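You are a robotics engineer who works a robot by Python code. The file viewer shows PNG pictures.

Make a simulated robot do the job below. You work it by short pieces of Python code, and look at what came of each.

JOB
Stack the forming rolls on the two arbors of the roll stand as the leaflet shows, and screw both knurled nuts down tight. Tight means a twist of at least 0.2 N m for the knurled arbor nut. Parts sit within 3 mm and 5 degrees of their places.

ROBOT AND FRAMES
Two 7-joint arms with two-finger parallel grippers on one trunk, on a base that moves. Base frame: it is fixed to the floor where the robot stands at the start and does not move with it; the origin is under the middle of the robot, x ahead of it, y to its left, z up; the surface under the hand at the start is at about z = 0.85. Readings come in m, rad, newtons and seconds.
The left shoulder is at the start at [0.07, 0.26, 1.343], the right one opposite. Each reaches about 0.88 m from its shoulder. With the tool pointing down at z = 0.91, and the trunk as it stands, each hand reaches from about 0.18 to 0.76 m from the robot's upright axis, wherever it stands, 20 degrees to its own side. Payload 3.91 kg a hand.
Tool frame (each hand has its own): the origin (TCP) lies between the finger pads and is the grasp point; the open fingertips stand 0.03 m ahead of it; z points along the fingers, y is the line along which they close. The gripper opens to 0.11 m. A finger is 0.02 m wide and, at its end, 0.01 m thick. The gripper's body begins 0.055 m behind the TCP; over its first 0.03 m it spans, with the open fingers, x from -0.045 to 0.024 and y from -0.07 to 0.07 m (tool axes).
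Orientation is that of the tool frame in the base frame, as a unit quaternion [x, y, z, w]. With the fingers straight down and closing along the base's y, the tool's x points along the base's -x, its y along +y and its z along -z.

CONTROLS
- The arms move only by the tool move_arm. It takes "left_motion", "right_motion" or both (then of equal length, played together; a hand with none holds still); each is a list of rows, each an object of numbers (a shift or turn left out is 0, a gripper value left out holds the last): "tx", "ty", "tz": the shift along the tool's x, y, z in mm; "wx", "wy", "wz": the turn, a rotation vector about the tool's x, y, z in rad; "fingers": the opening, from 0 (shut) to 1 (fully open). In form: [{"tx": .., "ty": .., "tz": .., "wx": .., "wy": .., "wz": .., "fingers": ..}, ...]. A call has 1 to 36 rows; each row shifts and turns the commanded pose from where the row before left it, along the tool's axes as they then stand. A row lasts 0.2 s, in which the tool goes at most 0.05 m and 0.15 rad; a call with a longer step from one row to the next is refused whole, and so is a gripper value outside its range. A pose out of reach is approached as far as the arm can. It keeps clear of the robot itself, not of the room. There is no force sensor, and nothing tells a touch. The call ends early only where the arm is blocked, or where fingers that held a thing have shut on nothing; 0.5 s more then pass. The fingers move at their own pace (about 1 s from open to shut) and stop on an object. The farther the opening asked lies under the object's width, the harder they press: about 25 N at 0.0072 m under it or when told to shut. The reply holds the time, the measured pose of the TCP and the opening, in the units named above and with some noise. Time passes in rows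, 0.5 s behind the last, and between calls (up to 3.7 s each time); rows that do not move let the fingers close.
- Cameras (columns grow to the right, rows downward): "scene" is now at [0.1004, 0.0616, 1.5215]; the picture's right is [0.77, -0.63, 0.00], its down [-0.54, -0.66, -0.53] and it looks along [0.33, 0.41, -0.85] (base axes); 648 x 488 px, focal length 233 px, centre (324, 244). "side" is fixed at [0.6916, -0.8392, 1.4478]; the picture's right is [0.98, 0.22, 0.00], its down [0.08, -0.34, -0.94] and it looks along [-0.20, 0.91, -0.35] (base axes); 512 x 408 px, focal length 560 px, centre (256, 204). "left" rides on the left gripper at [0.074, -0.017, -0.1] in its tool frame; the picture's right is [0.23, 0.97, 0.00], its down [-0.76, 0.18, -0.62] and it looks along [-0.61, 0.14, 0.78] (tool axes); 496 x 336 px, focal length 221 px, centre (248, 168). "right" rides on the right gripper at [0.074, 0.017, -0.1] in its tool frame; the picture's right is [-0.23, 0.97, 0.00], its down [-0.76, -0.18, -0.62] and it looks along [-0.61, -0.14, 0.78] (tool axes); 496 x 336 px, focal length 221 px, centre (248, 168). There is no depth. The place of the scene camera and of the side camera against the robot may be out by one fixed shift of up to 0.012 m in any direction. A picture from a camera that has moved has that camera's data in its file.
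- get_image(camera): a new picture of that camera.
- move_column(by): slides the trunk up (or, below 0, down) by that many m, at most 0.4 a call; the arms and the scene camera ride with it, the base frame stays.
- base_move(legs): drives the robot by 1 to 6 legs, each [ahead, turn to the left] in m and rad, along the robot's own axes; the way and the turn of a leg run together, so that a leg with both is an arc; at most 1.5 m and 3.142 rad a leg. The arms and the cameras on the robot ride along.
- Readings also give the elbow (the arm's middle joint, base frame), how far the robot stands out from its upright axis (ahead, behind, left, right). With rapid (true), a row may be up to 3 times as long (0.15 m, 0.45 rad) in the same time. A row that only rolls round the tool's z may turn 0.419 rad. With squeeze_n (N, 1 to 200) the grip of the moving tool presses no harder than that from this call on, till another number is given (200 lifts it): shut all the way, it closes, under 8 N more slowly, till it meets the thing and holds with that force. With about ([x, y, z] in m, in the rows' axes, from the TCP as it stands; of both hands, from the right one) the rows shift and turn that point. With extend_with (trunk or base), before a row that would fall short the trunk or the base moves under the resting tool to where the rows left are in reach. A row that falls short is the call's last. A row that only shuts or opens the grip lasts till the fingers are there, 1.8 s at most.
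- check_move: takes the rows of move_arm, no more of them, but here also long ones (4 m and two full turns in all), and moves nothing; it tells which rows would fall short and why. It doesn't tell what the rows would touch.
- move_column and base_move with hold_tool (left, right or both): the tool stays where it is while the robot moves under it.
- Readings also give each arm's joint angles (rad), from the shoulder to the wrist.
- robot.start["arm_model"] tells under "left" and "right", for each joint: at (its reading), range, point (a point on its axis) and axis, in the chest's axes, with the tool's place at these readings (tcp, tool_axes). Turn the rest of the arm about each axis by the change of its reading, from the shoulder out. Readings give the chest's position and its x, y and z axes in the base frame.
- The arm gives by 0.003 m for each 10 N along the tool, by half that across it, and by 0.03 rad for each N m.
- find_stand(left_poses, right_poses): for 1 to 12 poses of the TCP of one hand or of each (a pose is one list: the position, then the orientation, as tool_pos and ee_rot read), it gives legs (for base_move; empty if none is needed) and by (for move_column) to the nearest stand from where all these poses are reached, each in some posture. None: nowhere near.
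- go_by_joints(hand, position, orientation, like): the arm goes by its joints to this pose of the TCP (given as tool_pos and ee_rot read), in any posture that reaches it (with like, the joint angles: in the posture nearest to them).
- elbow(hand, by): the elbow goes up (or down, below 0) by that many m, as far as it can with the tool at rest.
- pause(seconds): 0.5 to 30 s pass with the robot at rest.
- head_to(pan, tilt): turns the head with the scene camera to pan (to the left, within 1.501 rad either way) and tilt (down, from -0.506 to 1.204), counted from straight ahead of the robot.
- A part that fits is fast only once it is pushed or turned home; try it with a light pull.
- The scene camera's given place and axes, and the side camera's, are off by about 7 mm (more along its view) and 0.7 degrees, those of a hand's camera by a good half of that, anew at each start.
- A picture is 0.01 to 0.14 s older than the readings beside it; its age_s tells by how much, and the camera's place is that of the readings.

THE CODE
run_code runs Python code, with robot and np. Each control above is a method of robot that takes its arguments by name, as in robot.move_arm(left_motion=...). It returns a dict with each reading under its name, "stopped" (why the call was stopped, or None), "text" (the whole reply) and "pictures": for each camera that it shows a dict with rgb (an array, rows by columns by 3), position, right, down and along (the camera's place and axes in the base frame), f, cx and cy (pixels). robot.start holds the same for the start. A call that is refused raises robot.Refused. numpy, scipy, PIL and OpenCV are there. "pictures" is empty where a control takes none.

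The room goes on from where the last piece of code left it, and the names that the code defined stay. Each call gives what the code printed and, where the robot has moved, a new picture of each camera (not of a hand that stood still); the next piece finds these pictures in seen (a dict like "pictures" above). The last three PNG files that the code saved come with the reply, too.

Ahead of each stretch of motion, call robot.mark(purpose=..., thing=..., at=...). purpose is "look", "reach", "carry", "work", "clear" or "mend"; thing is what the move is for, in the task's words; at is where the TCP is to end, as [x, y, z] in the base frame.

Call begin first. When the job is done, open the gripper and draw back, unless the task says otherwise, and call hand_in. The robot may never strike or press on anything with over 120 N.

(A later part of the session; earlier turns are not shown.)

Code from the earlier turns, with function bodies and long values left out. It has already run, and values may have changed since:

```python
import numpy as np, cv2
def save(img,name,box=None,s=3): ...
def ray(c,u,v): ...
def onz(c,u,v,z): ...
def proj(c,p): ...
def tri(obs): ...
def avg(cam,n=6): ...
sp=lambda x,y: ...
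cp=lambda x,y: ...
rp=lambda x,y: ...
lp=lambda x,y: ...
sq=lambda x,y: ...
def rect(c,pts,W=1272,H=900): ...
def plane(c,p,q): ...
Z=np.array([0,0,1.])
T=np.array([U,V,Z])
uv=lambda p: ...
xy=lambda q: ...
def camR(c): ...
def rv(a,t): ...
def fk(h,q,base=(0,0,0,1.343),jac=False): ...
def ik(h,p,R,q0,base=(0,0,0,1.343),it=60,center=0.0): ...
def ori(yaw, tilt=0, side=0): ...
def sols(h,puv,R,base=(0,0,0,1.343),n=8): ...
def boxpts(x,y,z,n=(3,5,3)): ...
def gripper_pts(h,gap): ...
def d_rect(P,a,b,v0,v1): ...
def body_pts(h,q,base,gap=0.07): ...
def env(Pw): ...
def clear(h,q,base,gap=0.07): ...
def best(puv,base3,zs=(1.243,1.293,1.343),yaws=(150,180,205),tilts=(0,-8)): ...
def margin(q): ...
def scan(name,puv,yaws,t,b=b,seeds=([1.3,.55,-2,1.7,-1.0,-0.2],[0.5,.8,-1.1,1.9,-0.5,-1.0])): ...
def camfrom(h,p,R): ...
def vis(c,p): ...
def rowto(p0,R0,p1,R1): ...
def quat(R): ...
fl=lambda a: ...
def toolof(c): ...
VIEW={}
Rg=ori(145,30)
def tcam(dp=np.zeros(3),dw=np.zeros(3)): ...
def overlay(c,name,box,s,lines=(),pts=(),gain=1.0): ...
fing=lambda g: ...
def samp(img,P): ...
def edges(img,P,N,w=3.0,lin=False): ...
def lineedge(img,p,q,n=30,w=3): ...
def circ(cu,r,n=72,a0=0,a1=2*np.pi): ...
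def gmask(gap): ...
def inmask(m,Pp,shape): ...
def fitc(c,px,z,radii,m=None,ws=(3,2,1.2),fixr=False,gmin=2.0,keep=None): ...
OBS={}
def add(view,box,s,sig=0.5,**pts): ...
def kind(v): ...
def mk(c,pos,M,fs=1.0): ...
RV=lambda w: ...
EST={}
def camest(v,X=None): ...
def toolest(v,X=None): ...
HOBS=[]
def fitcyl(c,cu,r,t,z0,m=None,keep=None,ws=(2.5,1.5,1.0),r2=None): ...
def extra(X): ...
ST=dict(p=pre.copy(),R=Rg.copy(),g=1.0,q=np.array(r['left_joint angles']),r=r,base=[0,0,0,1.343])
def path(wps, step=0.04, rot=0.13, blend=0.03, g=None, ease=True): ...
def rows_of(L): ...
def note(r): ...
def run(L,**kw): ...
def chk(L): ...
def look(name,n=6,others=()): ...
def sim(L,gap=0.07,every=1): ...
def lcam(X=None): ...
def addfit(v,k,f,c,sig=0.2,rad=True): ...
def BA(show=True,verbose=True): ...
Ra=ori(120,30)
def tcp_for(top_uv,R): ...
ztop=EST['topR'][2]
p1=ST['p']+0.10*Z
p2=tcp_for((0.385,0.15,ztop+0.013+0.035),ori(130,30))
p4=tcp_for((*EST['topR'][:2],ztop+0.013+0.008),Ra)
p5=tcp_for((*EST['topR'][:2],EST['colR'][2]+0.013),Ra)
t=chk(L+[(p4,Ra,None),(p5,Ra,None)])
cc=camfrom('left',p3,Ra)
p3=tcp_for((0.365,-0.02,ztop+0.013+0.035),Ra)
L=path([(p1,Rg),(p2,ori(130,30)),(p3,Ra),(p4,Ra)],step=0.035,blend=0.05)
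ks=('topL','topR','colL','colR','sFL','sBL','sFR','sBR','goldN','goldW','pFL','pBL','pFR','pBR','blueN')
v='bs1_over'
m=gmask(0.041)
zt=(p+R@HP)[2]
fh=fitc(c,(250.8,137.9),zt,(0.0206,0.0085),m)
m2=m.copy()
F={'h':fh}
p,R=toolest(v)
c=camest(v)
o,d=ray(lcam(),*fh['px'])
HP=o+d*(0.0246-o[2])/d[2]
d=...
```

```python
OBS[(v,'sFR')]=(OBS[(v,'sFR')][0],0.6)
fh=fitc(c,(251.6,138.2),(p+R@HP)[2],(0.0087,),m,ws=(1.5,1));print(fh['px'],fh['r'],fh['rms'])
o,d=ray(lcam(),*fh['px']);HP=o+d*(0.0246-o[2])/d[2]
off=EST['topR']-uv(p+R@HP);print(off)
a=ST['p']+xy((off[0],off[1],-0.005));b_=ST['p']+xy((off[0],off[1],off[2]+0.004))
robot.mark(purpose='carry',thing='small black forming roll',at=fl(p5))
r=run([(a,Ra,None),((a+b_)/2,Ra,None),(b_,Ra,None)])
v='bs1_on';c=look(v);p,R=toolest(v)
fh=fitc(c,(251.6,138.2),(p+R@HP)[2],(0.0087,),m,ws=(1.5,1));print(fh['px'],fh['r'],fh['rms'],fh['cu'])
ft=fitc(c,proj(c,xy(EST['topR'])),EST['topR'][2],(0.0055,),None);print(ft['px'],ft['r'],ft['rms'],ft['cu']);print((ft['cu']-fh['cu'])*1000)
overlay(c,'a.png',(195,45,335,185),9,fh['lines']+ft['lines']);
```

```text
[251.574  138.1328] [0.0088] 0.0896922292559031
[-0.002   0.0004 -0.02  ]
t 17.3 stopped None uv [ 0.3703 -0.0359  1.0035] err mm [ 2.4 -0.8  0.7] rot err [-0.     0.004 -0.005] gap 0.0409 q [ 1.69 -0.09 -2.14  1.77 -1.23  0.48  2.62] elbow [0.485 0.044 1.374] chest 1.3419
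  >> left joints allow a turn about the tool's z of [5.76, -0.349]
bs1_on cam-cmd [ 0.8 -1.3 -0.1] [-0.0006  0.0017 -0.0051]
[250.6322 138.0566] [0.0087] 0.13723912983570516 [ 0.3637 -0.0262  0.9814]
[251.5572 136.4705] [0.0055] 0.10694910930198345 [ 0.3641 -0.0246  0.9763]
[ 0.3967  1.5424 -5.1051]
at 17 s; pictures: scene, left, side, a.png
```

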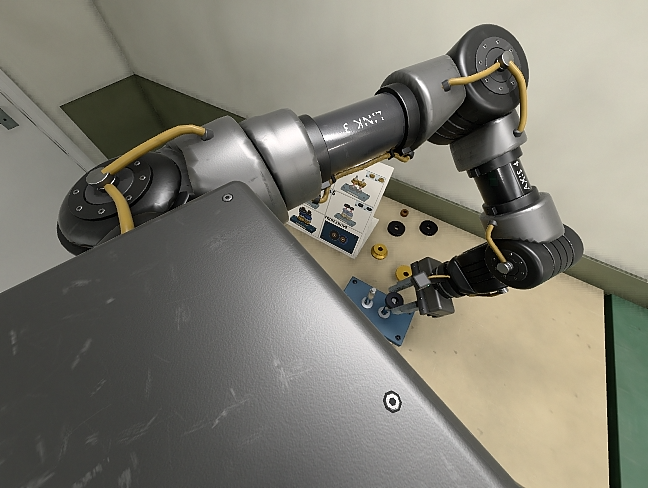

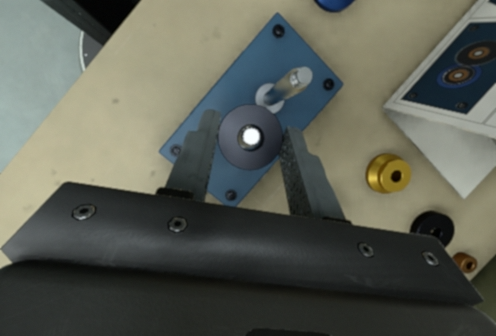

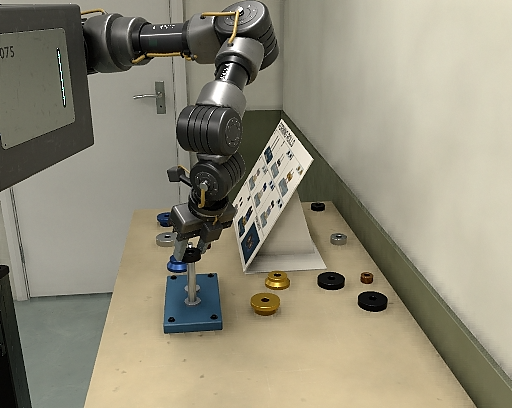

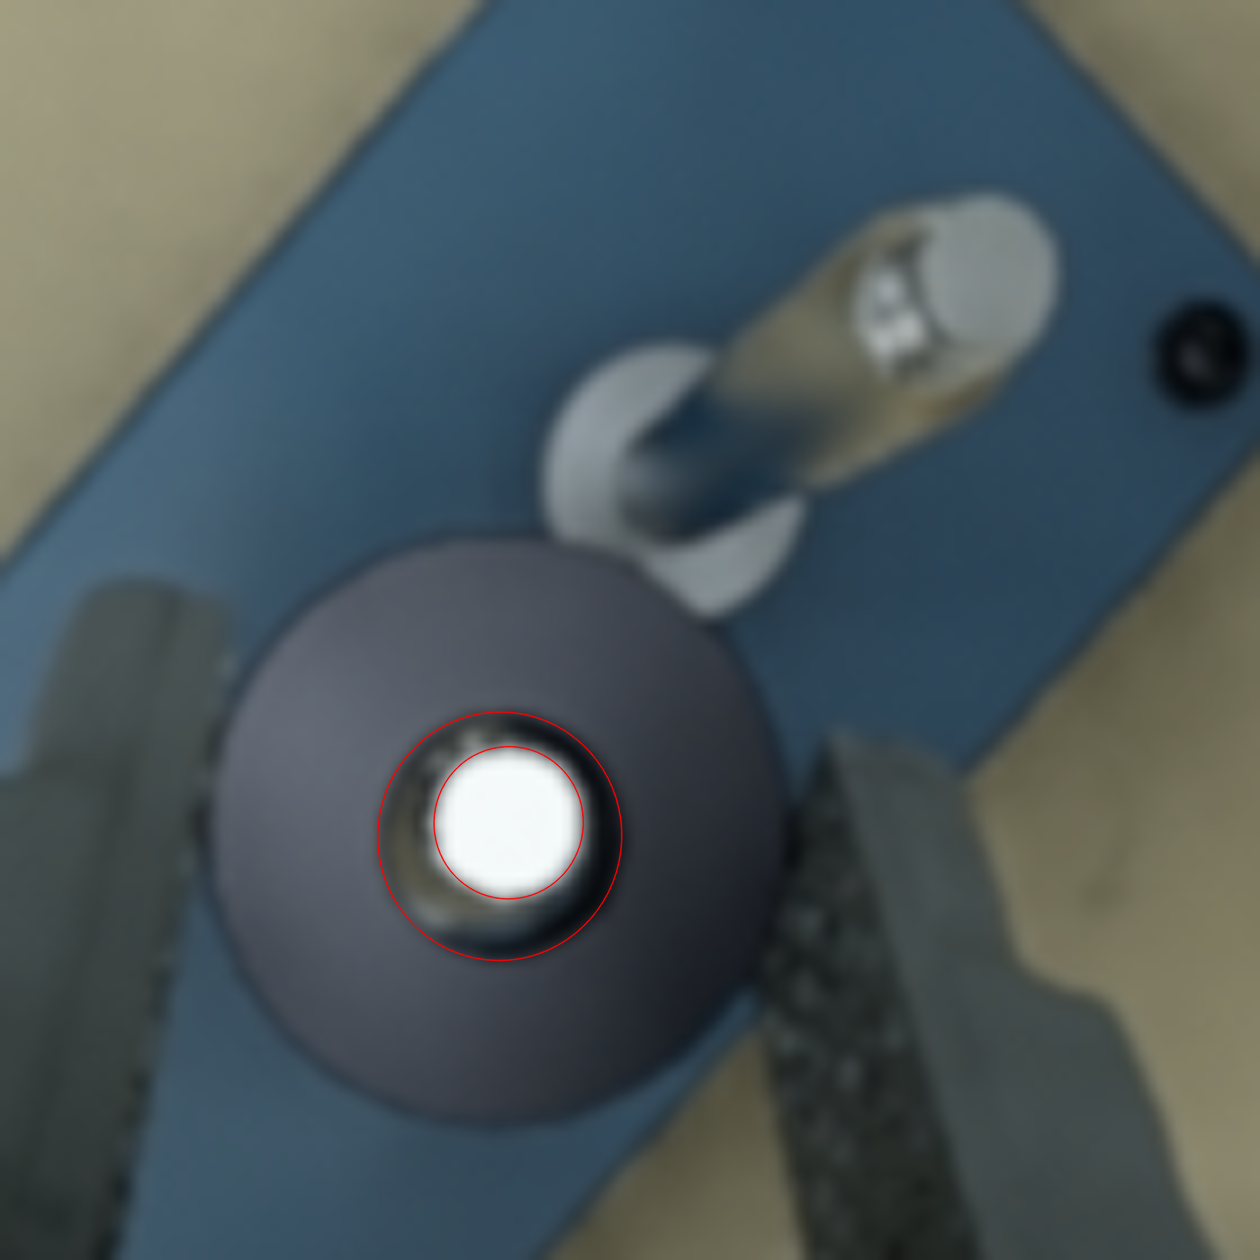

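```python
def standfit(v,ks,m,hide=(),show=None,minn=25):
    c=camest(v);m2=m.copy()
    for (x,y,r_) in hide: cv2.circle(m2,(int(x),int(y)),int(r_),0,-1)
    F={}
    for k in ks:
        rr={'s':(0.0065,),'t':(0.0052,)}[k[0]] if k not in RAD else RAD[k]
        px=proj(c,xy(EST[k]))
        if not inmask(m2,px[None],(336,496))[0]: continue
        try: f=fitc(c,px,EST[k][2],rr,m2,ws=(3,2,1.2))
        except Exception as e: continue
        good=min(f['n'])>=minn and abs(f['r'][0]-rr[0])<0.0008 and f['rms']<0.25
        print('  ',k,'d mm',((f['cu']-EST[k])*1000).round(1)[:2],'r',(f['r']*1000).round(1),f['rms'].round(2),f['n'],good)
        if good: F[k]=f;addfit(v,k,f,c,0.2 if min(f['n'])>60 else 0.4,rad=False)
    return F
RAD={'goldN':(0.0209,0.008)}
F=standfit(v,('topL','sFL','sBL','sBR','goldN'),m,[(251,138,35)]);addfit(v,'topR',ft,c,rad=False)
a=ST['p']+xy((0.0001,0.0011,-0.002))
r=run([(a,Ra,None),(a-0.004*Z,Ra,None),(a-0.008*Z,Ra,None),(a-0.012*Z,Ra,None)])
v='bs1_on2';c=look(v);p,R=toolest(v)
F=standfit(v,('topL','sFL','sBL','sBR','goldN'),m,[(251,138,35)])
fh=fitc(c,(251.,138.),(p+R@HP)[2],(0.0207,),m,ws=(2,1));print(fh['px'],fh['r'],fh['rms'],fh['cu'])
ft=fitc(c,proj(c,xy(EST['topR'])),EST['topR'][2],(0.0055,),None);print(ft['px'],ft['r'],ft['rms'],ft['cu']);print((ft['cu']-fh['cu'])*1000)
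overlay(c,'a.png',(195,45,335,185),9,fh['lines']+ft['lines']);
```

```text
topL d mm [0.5 0. ] r [5.1] 0.18 [72] True
   sFL d mm [ 0.6 -0.4] r [6.7] 0.08 [72] True
   sBL d mm [ 0.5 -0.4] r [6.6] 0.07 [72] True
   sBR d mm [ 0.6 -0.4] r [6.9] 0.09 [72] True
   goldN d mm [ 1.5 -0.3] r [21.1  7.4] 0.16 [72, 72] True
t 18.4 stopped None uv [ 0.3681 -0.0351  0.9886] err mm [ 0.2 -1.1 -0.2] rot err [-0.004  0.001 -0.004] gap 0.0409 q [ 1.66 -0.1  -2.16  1.75 -1.23  0.45  2.62] elbow [0.482 0.041 1.359] chest 1.3419
  >> left joints allow a turn about the tool's z of [5.76, -0.349]
bs1_on2 cam-cmd [ 0.7 -1.3 -0.3] [-0.0017  0.0022 -0.0051]
   topL d mm [-0.8 -1.2] r [5.4] 0.13 [72] True
   sFL d mm [-0.6 -1.1] r [6.8] 0.1 [72] True
   sBL d mm [-1.1 -1.3] r [6.6] 0.11 [72] True
   sBR d mm [-0.7 -0.6] r [6.9] 0.07 [44] True
   goldN d mm [-0.7 -1. ] r [20.9  7.4] 0.14 [72, 72] True
[251.6374 138.5083] [0.0209] 0.27224640393753796 [ 0.3633 -0.025   0.9668]
[253.3874 138.8224] [0.0056] 0.13989105548168343 [ 0.363  -0.0251  0.9763]
[-0.2958 -0.1325  9.4335]
at 18 s; pictures: scene, left, side, a.png
```

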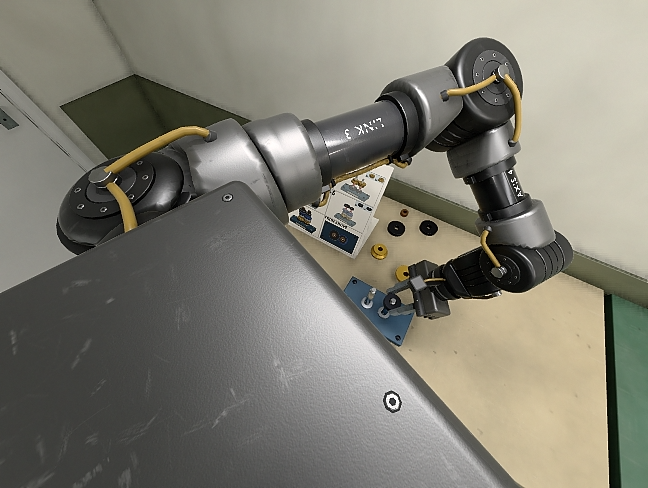

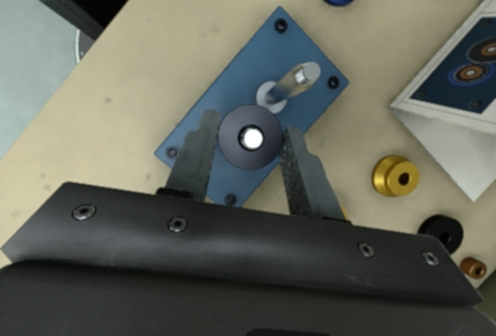

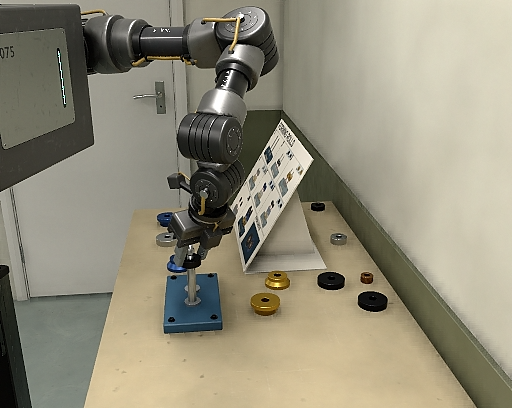

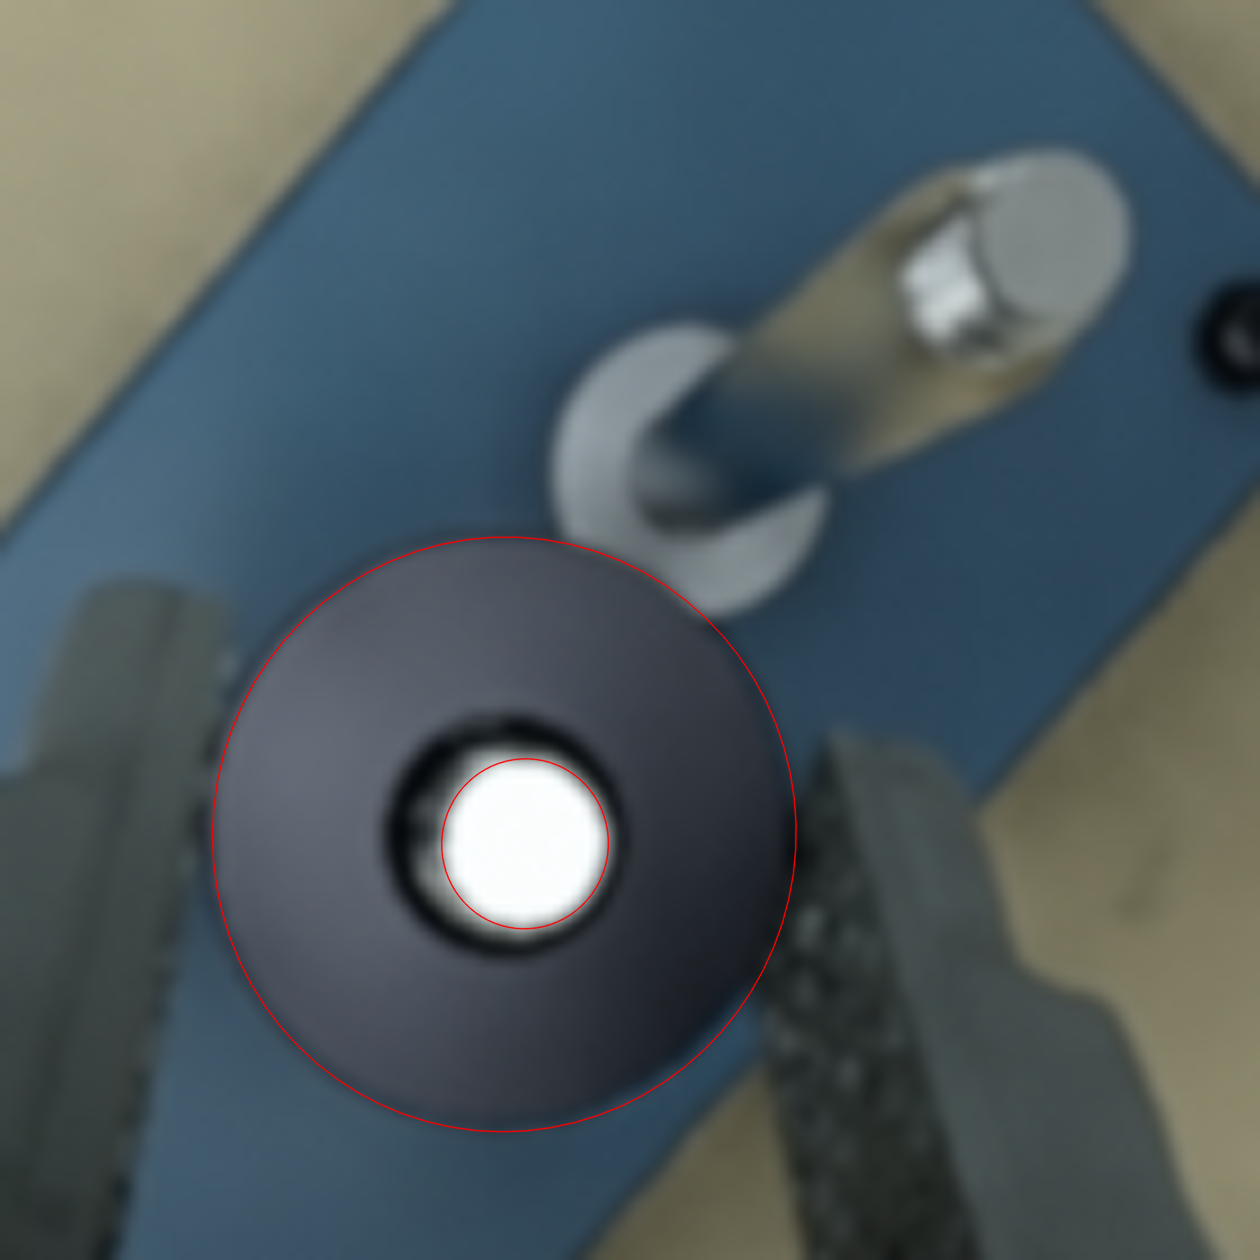

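```python
addfit(v,'topR',ft,c,rad=False)
BA(['topL','topR','colL','pBR','sBR'],verbose=False);p,R=toolest(v);dz=EST['colR'][2]+0.013-(p+R@HP)[2];print(dz)
pe=ST['p']+dz*Z
robot.mark(purpose='carry',thing='small black forming roll',at=fl(pe))
L=path([(pe+0.003*Z,Ra)],step=0.012)+[(pe,Ra,None)];r=run(L)
v='bs1_seat';c=look(v,others=('side','right'));p,R=toolest(v)
F=standfit(v,('topL','topR','sFL','sBL','sFR','sBR','goldN'),m)
fh=fitc(c,(251.,138.),(p+R@HP)[2],(0.0207,),m,ws=(2,1));print(fh['px'],fh['r'],fh['rms'],fh['cu'])
overlay(c,'a.png',(100,0,496,250),3,fh['lines']+sum([f['lines'] for f in F.values()],[]));
overlay(VIEW[v+'_side'],'b.png',(150,240,240,340),10);overlay(VIEW[v+'_right'],'c.png',(130,0,250,100),9);
```

```text
cost 48.882430187240686 413 172
cam_left [-4.9 -2.1  3.3 -7.3 -0.8 -3.8 -2.2] +- [0.6 0.3 1.  1.5 1.7 1.6 3.3]
gap [ 2.  -0.  -0.6] +- [0.6 0.5 0.2]
colL [363.5  27.7 874.3] +- [0.4 0.5 1. ]
pBR [417.5 -96.9 867.8] +- [0.8 0.8 1.1]
sBR [403.4 -83.4 870.8] +- [0.5 0.5 0.9]
topL [363.5  27.7 976.2] +- [0.4 0.5 0.9]
topR [363.6 -24.7 976.2] +- [0.4 0.4 0.9]
table [848.6] +- [0.9]
-0.08008067700597488
t 20.5 stopped None uv [ 0.3688 -0.0346  0.9094] err mm [ 0.9 -0.6  0.7] rot err [-0.001  0.002 -0.005] gap 0.0409 q [ 1.48 -0.13 -2.23  1.56 -1.23  0.35  2.51] elbow [0.478 0.033 1.292] chest 1.3411
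  >> left joints allow a turn about the tool's z of [5.585, -0.524]
bs1_seat cam-cmd [ 1.5 -1.2  1.1] [-0.0013  0.0051 -0.0028]
   sBL d mm [-0.2 -0.5] r [7.] 0.22 [72] True
   sFR d mm [0.6 0.4] r [7.3] 0.1 [52] True
   goldN d mm [ 0.1 -0.5] r [21.   7.6] 0.24 [52, 72] True
[250.9552 138.6329] [0.0208] 0.10617051527410505 [ 0.3637 -0.025   0.8879]
at 21 s; pictures: scene, left, side, a.png, b.png, c.png
```

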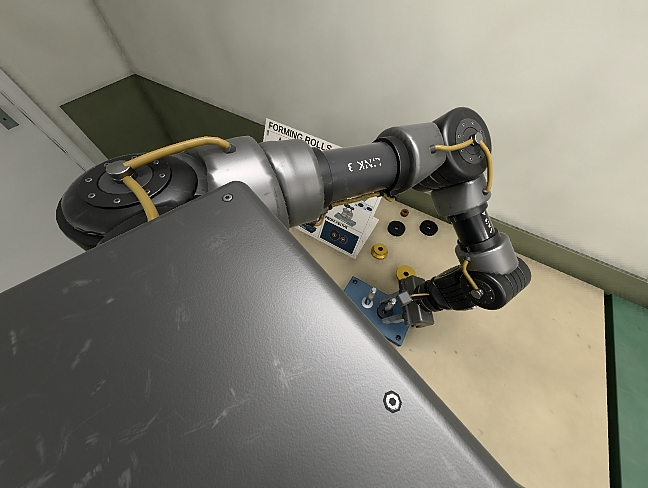

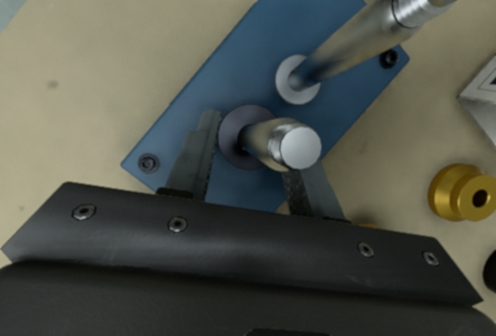

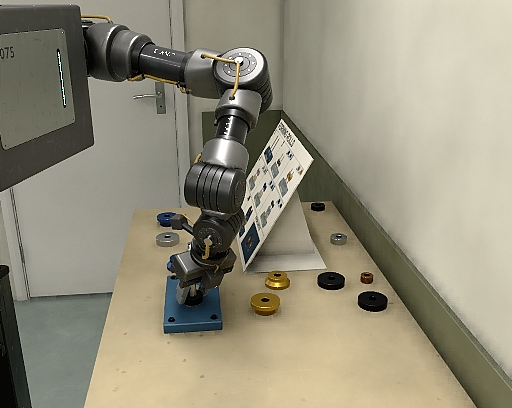

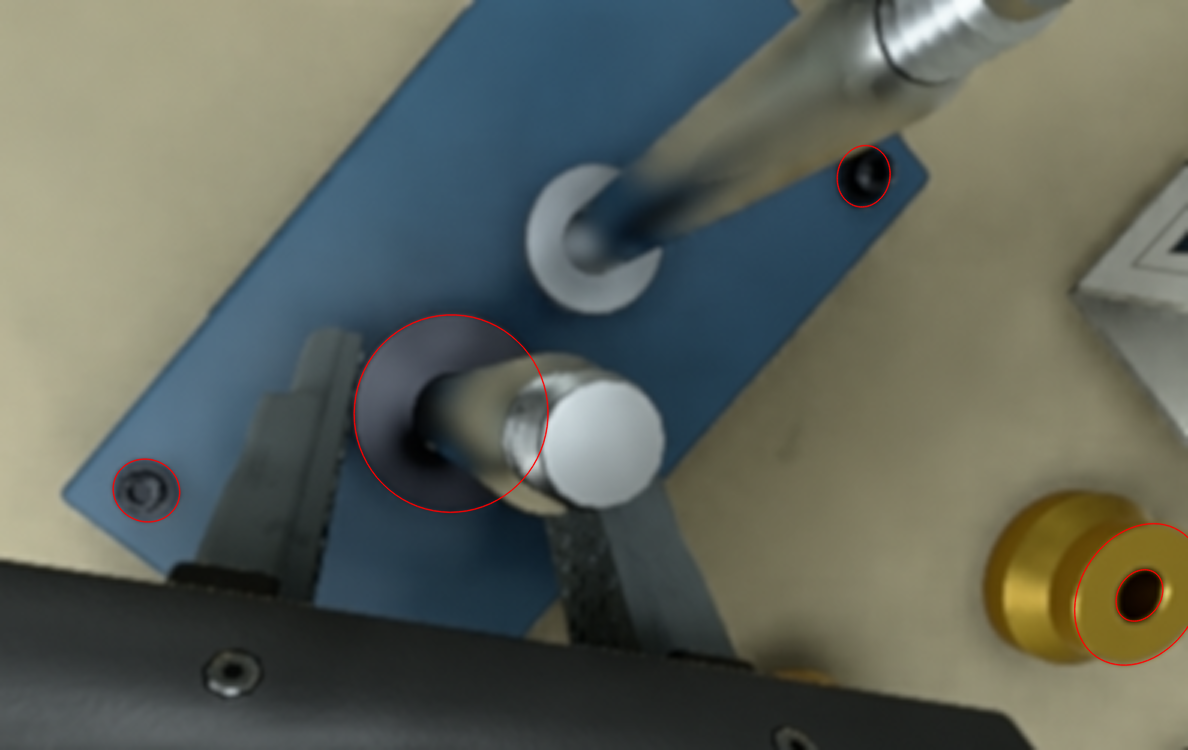

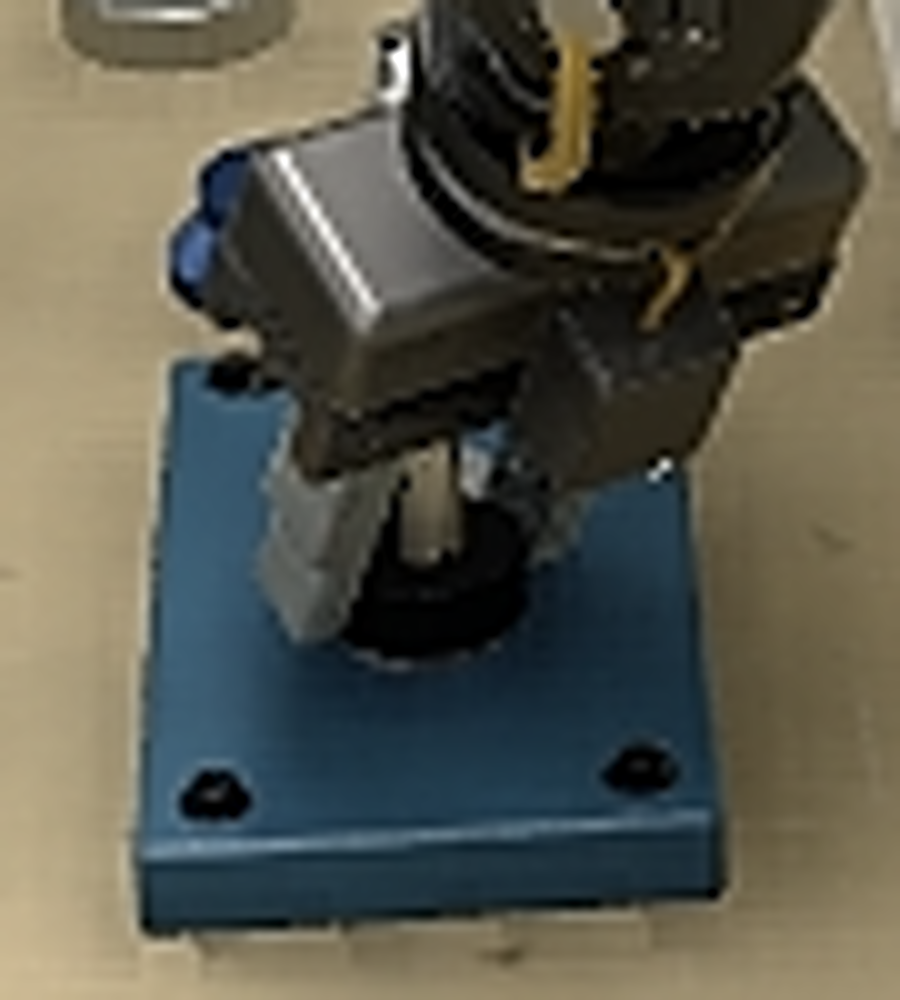

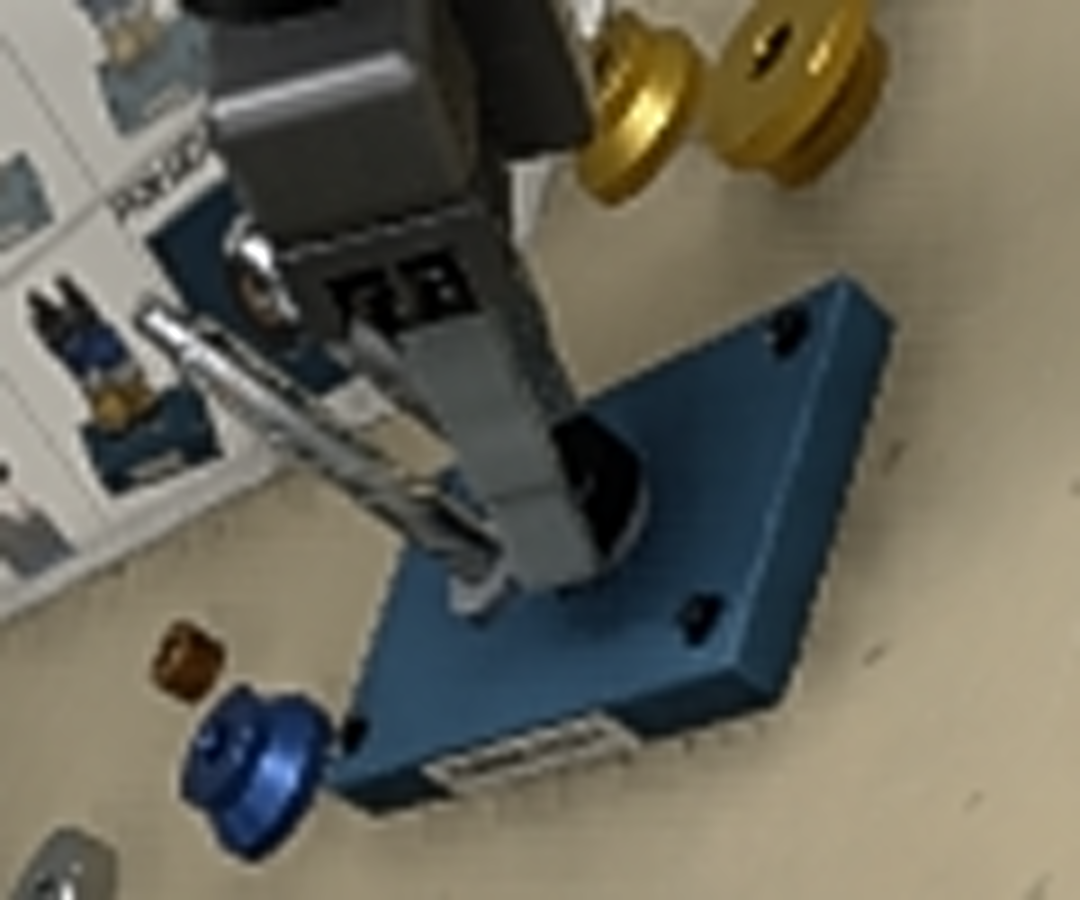

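```python
for k in ('sBL','sFR'): OBS[(v,k)]=(OBS[(v,k)][0],0.6)
ft=fitc(c,(300.7,147.7),EST['topR'][2],(0.0052,),None);print(ft['cu'],ft['r'],ft['rms']);addfit(v,'topR',ft,c,0.3,rad=False)
f=fitc(c,(298,79.7),EST['colL'][2],(0.016,),None,keep=lambda Pp,i:~((Pp[:,0]>303)&(Pp[:,1]<86)));print(f['cu'],f['r'],f['rms']);addfit(v,'colL',f,c,0.2,rad=False)
add(v,(100,0),3,0.7,pFR=(61,494),pBL=(931,176))
BA(['topR','colL','pBR','sBR','bl2'],verbose=False);p,R=toolest(v);print('gap under roll',(p+R@HP)[2]-0.013-EST['colR'][2])
HP0=np.array([-0.001,0,0.0235])
import copy
def trial(wps,**k):
    return sim(path(wps,**k),gap=0.08)
for y in (-20,0,20,40,60):
    Rb=ori(y,30);pb=xy(EST['bl2'])-Rb@HP0
    w1=ST['p']+xy((0.015,-0.025,0.07))
    w2=xy((0.45,-0.09,1.0))
    wps=[(w1,Ra),(w2,ori(100,28)),(pb+xy((-0.02,0,0.07)),Rb),(pb,Rb)]
    print(y);trial(wps);print(chk(path(wps)))
```

```text
[ 0.3638 -0.025   0.9762] [0.0051] 0.14534436188446534
[0.3637 0.0278 0.8743] [0.0162] 0.05066649060627328
cost 51.38466730095035 436 178
cam_left [-4.7 -2.1  3.1 -7.3 -1.4 -3.7 -1.5] +- [0.5 0.3 0.9 1.4 1.5 1.5 2.9]
gap [ 2.1 -0.  -0.6] +- [0.6 0.5 0.2]
bl2 [730.4 -37.8 861.6] +- [1.4 1.3 0.9]
colL [363.5  27.8 874.5] +- [0.4 0.4 1. ]
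pBR [417.5 -96.8 868. ] +- [0.7 0.7 1. ]
sBR [403.5 -83.4 870.7] +- [0.4 0.5 0.9]
topR [363.6 -24.7 976.2] +- [0.4 0.4 0.9]
table [848.6] +- [0.9]
gap under roll 0.00048183703119419885
-20
min grip-leaf, grip-wall, arm-leaf, arm-wall, margin, ok [0.097 0.034 0.055 0.117 0.03  1.   ] q end [ 1.51  0.16 -2.54  1.16 -0.41 -0.2  -0.41]
every row is in reach
0
min grip-leaf, grip-wall, arm-leaf, arm-wall, margin, ok [0.114 0.04  0.097 0.123 0.03  1.   ] q end [ 1.49  0.05 -2.54  1.06 -0.63 -0.18 -0.01]
every row is in reach
20
min grip-leaf, grip-wall, arm-leaf, arm-wall, margin, ok [0.13  0.047 0.131 0.117 0.03  1.   ] q end [ 1.42 -0.08 -2.54  0.81 -0.85 -0.04  0.27]
every row is in reach
40
min grip-leaf, grip-wall, arm-leaf, arm-wall, margin, ok [0.133 0.048 0.179 0.109 0.03  0.   ] q end [ 1.28 -0.3  -2.54  0.31 -0.95  0.49  0.55]
left hand would fall short: row 16 (row 16: joint 3 at its end (1 is at the shoulder); short by 0.019 m and 0.0 rad; another posture of the arm reaches the last pose; with extend_with the robot looks for a place from which the rows are in reach)
60
min grip-leaf, grip-wall, arm-leaf, arm-wall, margin, ok [0.138 0.102 0.204 0.128 0.03  0.   ] q end [ 1.44 -0.36 -2.54  0.4  -0.68  1.04  1.16]
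left hand would fall short: row 11, 12, 13, 14 (row 11: joint 3 at its end (1 is at the shoulder); short by 0.03 m and 0.07 rad; the last pose is in reach with the trunk moved by -0.05 m; with extend_with the robot looks for a place from which the rows are in reach)
at 21 s; pictures: scene, side
```

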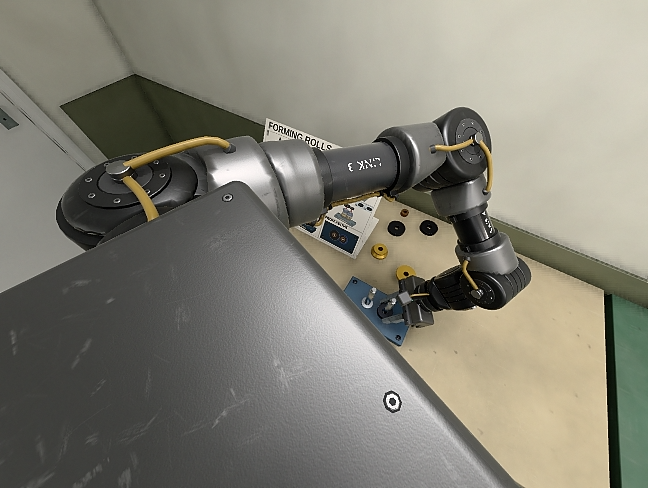

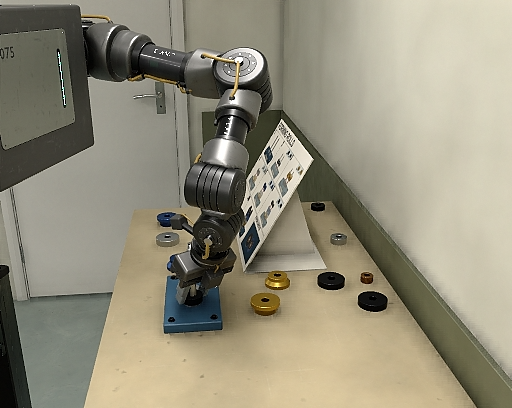

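```python
ZT=EST['table'][0]
DIM=dict(bs1=(.0207,.013),bs2=(.0207,.013),bl1=(.03,.013),bl2=(.03,.013),silL=(.03,.016),silS=(.021,.016),nut1=(.0135,.016),nut2=(.0135,.016),goldN=(.028,.0235),goldW=(.03,.0235),blueN=(.03,.025),blueW=(.029,.025))
CYL={k:(EST[k][0],EST[k][1],r_,ZT,ZT+h) for k,(r_,h) in DIM.items()}
for k in 'LR': CYL['arb'+k]=(*EST['top'+k][:2],0.008,ZT,EST['top'+k][2])
CYL['bs1']=(*EST['topR'][:2],.0207,0.8745,0.8875)
def dcyl(Pw,skip=()):
    Q=Pw[:,:3]@T.T;out={}
    for k,(u,v_,r_,z0,z1) in CYL.items():
        if k in skip: continue
        dr=np.hypot(Q[:,0]-u,Q[:,1]-v_)-r_;dz=np.maximum(Q[:,2]-z1,z0-Q[:,2])
        out[k]=(np.hypot(np.maximum(dr,0),np.maximum(dz,0))+np.minimum(np.maximum(dr,dz),0)-Pw[:,3]).min()
    return out
def tips(gap): return np.vstack([boxpts((-0.01,0.01),(k*gap/2,k*(gap/2+0.011)),(0.003,0.03),(5,3,6)) for k in (-1,1)]+[boxpts((-0.012,0.012),(k*gap/2,k*(gap/2+0.018)),(-0.055,0.008),(5,3,10)) for k in (-1,1)])
def sim(L,gap=0.07,skip=(),held=None,center=0.15,q=None,base=None):
    q=ST['q'].copy() if q is None else q;base=ST['base'] if base is None else base;out=[];D={}
    for p,R,g in L:
        if g is not None and g>0: gap=g*0.11
        q,ok=ik('left',p,R,q,base,it=15 if center else 30,center=center);out.append(np.r_[clear('left',q,base,gap),margin(q),ok])
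        G,A=body_pts('left',q,base,gap);Tp=tips(gap)
        if held is not None: Tp=np.vstack([Tp,held])
        Tp=np.c_[Tp[:,:3]@R.T+p,Tp[:,3]];out[-1][:2]=np.minimum(out[-1][:2],env(Tp))
        for k,d in dcyl(np.vstack([G,A,Tp]),skip).items(): D[k]=min(D.get(k,1),d)
    out=np.array(out);print('min grip-leaf, grip-wall, arm-leaf, arm-wall, margin, ok',out.min(0).round(3),'at',out.argmin(0),'of',len(L),'q end',q.round(2),{k:round(float(d),3) for k,d in D.items() if d<0.025});return q
Rb=ori(0,30);pb=xy(EST['bl2'])-Rb@HP0
Lo=[(ST['p'],ST['R'],0.056/0.11)]
L=path([(w1,Ra),(w2,ori(100,28)),(pb+xy((-0.02,0,0.08)),Rb),(pb+0.03*Z,Rb)],blend=0.05)
L=[(p,R,0.078/0.11 if i>6 else None) for i,(p,R,_) in enumerate(L)]
sim(Lo+L+[(pb,Rb,None)]);print(chk(L))
robot.mark(purpose='clear',thing='small black forming roll',at=fl(L[2][0]))
r=run(Lo+L[:3])
robot.mark(purpose='reach',thing='large black forming roll',at=fl(pb))
r=run(L[3:])
v='bl2_pre';c=look(v,others=('side',));print(clear('left',ST['q'],ST['base']))
RAD.update(bl1=(0.0298,),bl2=(0.0298,),nut2=(0.0133,0.006),goldW=(0.0298,0.008))
F=standfit(v,('bl1','bl2','nut2'),gmask(0.078))
overlay(c,'a.png',(0,0,496,250),3,sum([f['lines'] for f in F.values()],[]));
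```

```text
min grip-leaf, grip-wall, arm-leaf, arm-wall, margin, ok [0.11  0.04  0.079 0.123 0.088 1.   ] at [19 21 22 21 12  0] of 23 q end [ 1.41  0.14 -2.25  1.02 -0.76 -0.31 -0.23] {'bs1': 0.006, 'bl2': 0.009, 'arbL': 0.024, 'arbR': 0.009}
every row is in reach
t 22.1 stopped None uv [ 0.3979 -0.0648  0.9813] err mm [ 1.1  0.2 -0.2] rot err [-0.001 -0.005 -0.001] gap 0.056 q [ 1.64 -0.16 -2.16  1.54 -1.31  0.48  2.4 ] elbow [0.471 0.019 1.346] chest 1.3423
  >> left joints allow a turn about the tool's z of [5.585, -0.524]
t 26.2 stopped None uv [ 0.7197 -0.0388  0.9137] err mm [ 0.1 -1.   1.2] rot err [-0.001 -0.     0.005] gap 0.0779 q [ 1.44  0.18 -2.15  1.09 -0.85 -0.36 -0.26] elbow [0.517 0.144 1.28 ] chest 1.3433
  >> left joints allow a turn about the tool's z of [2.967, -6.283]
bl2_pre cam-cmd [ 0.2 -0.4  1.1] [0.0019 0.0001 0.0046]
[0.1287 0.0395 0.0882 0.1227]
   bl2 d mm [-2.9 -1.8] r [29.9] 0.11 [72] True
   nut2 d mm [-2.9 -1.5] r [13.4  6.5] 0.14 [72, 72] True
at 26 s; pictures: scene, left, side, a.png
```

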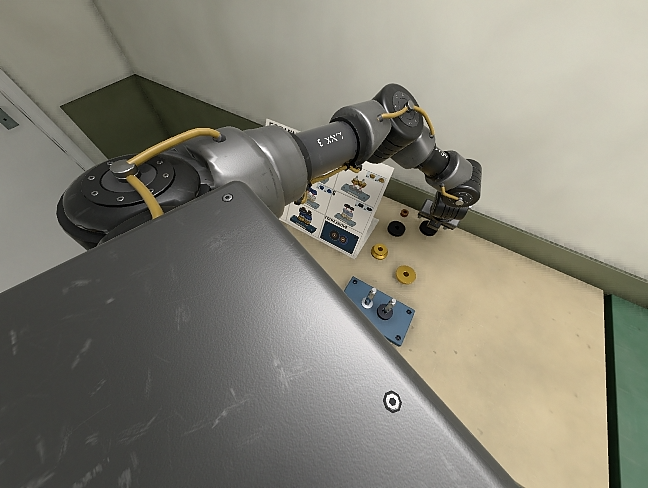

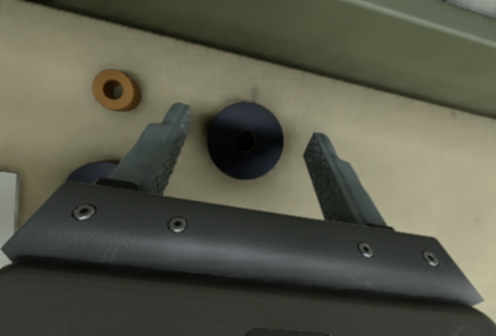

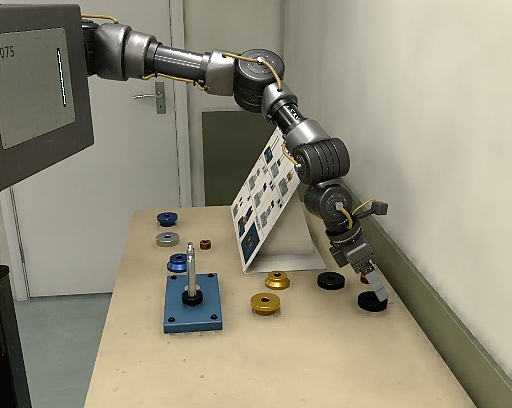

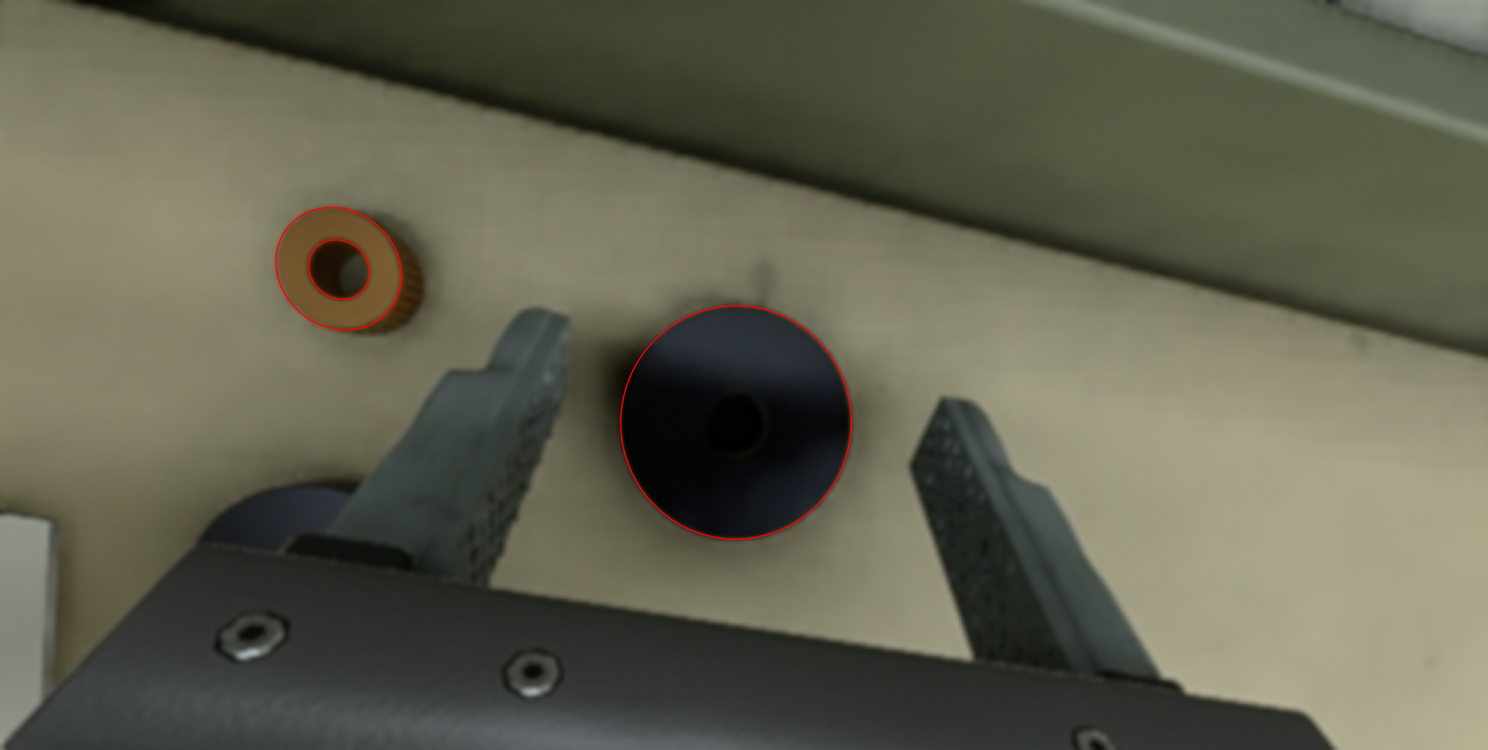

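```python
BA(['bl2','nut2','bl1','silS','bs2','lTR'],verbose=False);c=camest(v);Sc=camest('start_side')
for px in [(300/3,64/3),(900/3,211/3),(1480/3,355/3)]: print('back edge',uv(onz(c,*px,ZT)))
print('foot corner',uv(onz(c,55/3,521/3,ZT+0.001)))
n1,d1=plane(Sc,(283,111),(512,376));o,d=ray(c,1420/3,33/3);pw=o+d*(d1-n1@o)/(n1@d);print('wall',uv(pw),'dado front',uv(onz(c,1300/3,78/3,pw[2])))
def correct(v,target): # command that brings the true tool to target, from the offset seen in view v
    return target-(toolest(v)[0]-VIEW[v]['cmd'][0])
print(uv(toolest(v)[0]-ST['p'])*1000)
pb=correct(v,xy(EST['bl2'])-Rb@HP0)
robot.mark(purpose='reach',thing='large black forming roll',at=fl(pb))
L=path([(pb+0.015*Z,Rb),(pb,Rb)],step=0.015,blend=0.005);r=run(L+[(pb,Rb,0.0)])
v='bl2_grip';c=look(v);m=gmask(r['left_finger_gap'])
f=fitc(c,proj(c,xy(EST['bl2'])),EST['bl2'][2],(0.0298,),m);print(f['cu'],f['r'],f['px'],f['n'])
p,R=toolest(v);print(R.T@(xy(f['cu'])-p))
overlay(c,'a.png',(170,75,330,195),8,f['lines'],gain=1.8);
```

```text
cost 53.80576858232057 449 184
cam_left [-4.6 -2.   3.2 -6.8 -1.5 -2.8 -2. ] +- [0.5 0.3 0.9 1.4 1.5 1.4 3. ]
gap [ 2.2  0.1 -0.6] +- [0.6 0.4 0.2]
bl1 [664.8  56.7 862.2] +- [0.9 1.4 0.9]
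bl2 [727.9 -39.3 862.3] +- [0.6 0.6 0.9]
bs2 [734.6 507.8 862.2] +- [1.5 3.6 0.9]
lTR [ 632.4  125.  1114. ] +- [1.7 2.2 1.8]
nut2 [745.4  57.9 865. ] +- [0.6 0.7 1. ]
silS [736.  269.6 864.9] +- [1.3 2.7 0.9]
table [849.2] +- [0.9]
back edge [0.7919 0.0789 0.8486]
back edge [ 0.7929 -0.0731  0.8486]
back edge [ 0.7936 -0.2666  0.8486]
foot corner [0.6715 0.1246 0.8496]
wall [ 0.7697 -0.0706  0.9835] dado front [ 0.7643 -0.0619  0.9835]
[ 0.5003 -0.5214  1.1473]
t 28.5 stopped None uv [ 0.7184 -0.0397  0.8827] err mm [ 1.9 -0.9  0.7] rot err [ 0.002 -0.     0.003] gap 0.0592 q [ 1.38  0.15 -2.16  1.01 -0.79 -0.36 -0.3 ] elbow [0.509 0.134 1.253] chest 1.3433
  >> left joints allow a turn about the tool's z of [2.967, -6.283]
bl2_grip cam-cmd [ 1.6 -1.4  1. ] [0.0014 0.0015 0.0052]
[ 0.7283 -0.0399  0.8623] [0.0301] [250.4448 140.6026] [52]
[-0.0017 -0.      0.0228]
at 29 s; pictures: scene, left, side, a.png
```

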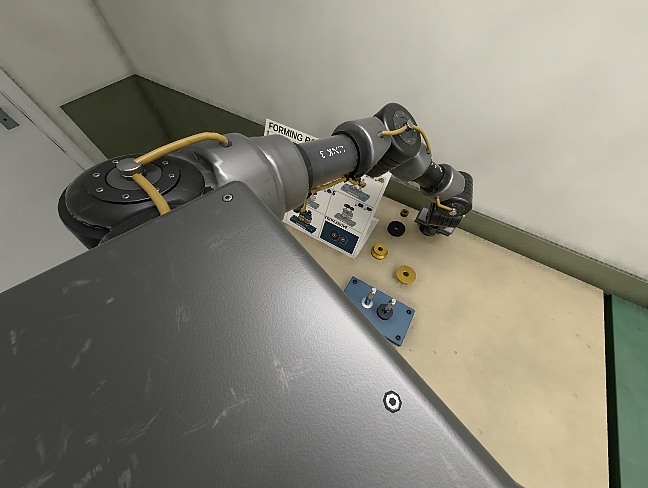

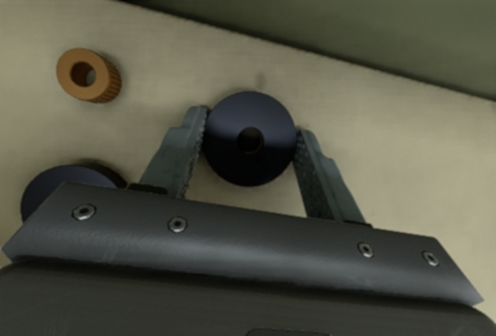

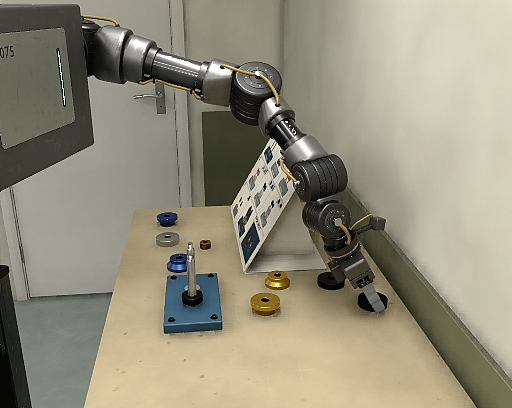

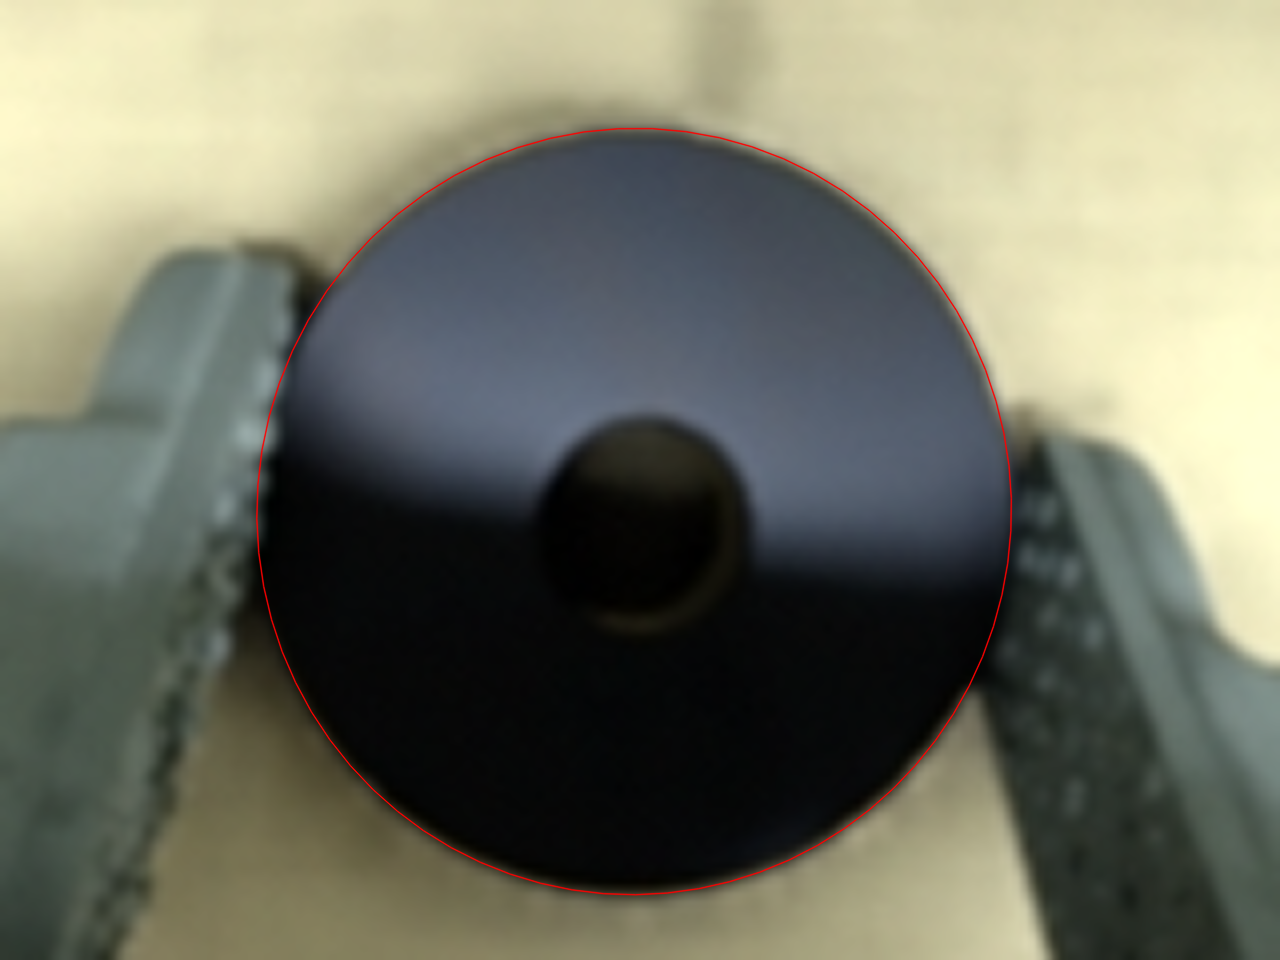

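```python
ZT=EST['table'][0]
def env(Pw):
    Pq=Pw[:,:3]@T.T;r=Pw[:,3]
    leaf=np.minimum(d_rect(Pq,(0.478,0.848),(0.635,1.116),0.123,0.554),d_rect(Pq,(0.672,0.848),(0.59,1.035),0.2,0.48))
    dado=np.hypot(np.maximum(0.791-Pq[:,0],0),np.maximum(Pq[:,2]-0.955,0))
    return (leaf-r).min(),(np.minimum(0.80-Pq[:,0],dado)-r).min()
addfit(v,'bl2',f,c,0.4,rad=False);standfit(v,('nut2',),m)
HP=np.array([-0.0016,0.0001,0.0226])
def heldpts(HP,R,r_,t):
    up=R.T@Z;a=np.linspace(0,2*np.pi,16,endpoint=False);e1=np.array([0,1.,0]);e2=np.cross(up,e1)
    ring=HP+r_*(np.outer(np.cos(a),e1)+np.outer(np.sin(a),e2));Q=np.vstack([ring,ring-t*up]);return np.c_[Q,np.zeros(len(Q))]
ztop=EST['topL'][2]
for y in (-120,-130):
    Ra=ori(y,30)
    p4=tcp_for((*EST['topL'][:2],ztop+0.013+0.006),Ra);p5=tcp_for((*EST['topL'][:2],EST['colL'][2]+0.013),Ra)
    wps=[(ST['p']+xy((-0.01,0,0.07)),Rb),(tcp_for((0.53,-0.07,1.01),ori(-75,30)),ori(-75,30)),(tcp_for((0.375,0.015,ztop+0.045),Ra),Ra),(p4,Ra)]
    L=path(wps,blend=0.06);Ld=[(p4+(p5-p4)*t,Ra,None) for t in (.33,.66,1)]
    sim(L+Ld,0.06,skip=('bl2',),held=heldpts(HP,Rb,0.03,0.013));print(chk(L+Ld))
```

```text
nut2 d mm [0.6 0.1] r [13.4  6.6] 0.21 [72, 72] True
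min grip-leaf, grip-wall, arm-leaf, arm-wall, margin, ok [0.084 0.037 0.075 0.131 0.159 1.   ] at [ 6  0  0  0 19  0] of 23 q end [ 1.15  0.78 -1.84  2.12 -0.74 -0.26 -2.25] {'bs1': 0.002, 'arbL': 0.008, 'arbR': 0.015}
every row is in reach
min grip-leaf, grip-wall, arm-leaf, arm-wall, margin, ok [0.084 0.037 0.075 0.131 0.216 1.   ] at [ 6  0  0  0 21  0] of 25 q end [ 1.19  0.74 -1.86  2.06 -0.79 -0.15 -2.37] {'bs1': 0.002, 'arbL': 0.008, 'arbR': 0.015}
every row is in reach
at 29 s; pictures: scene, side
```

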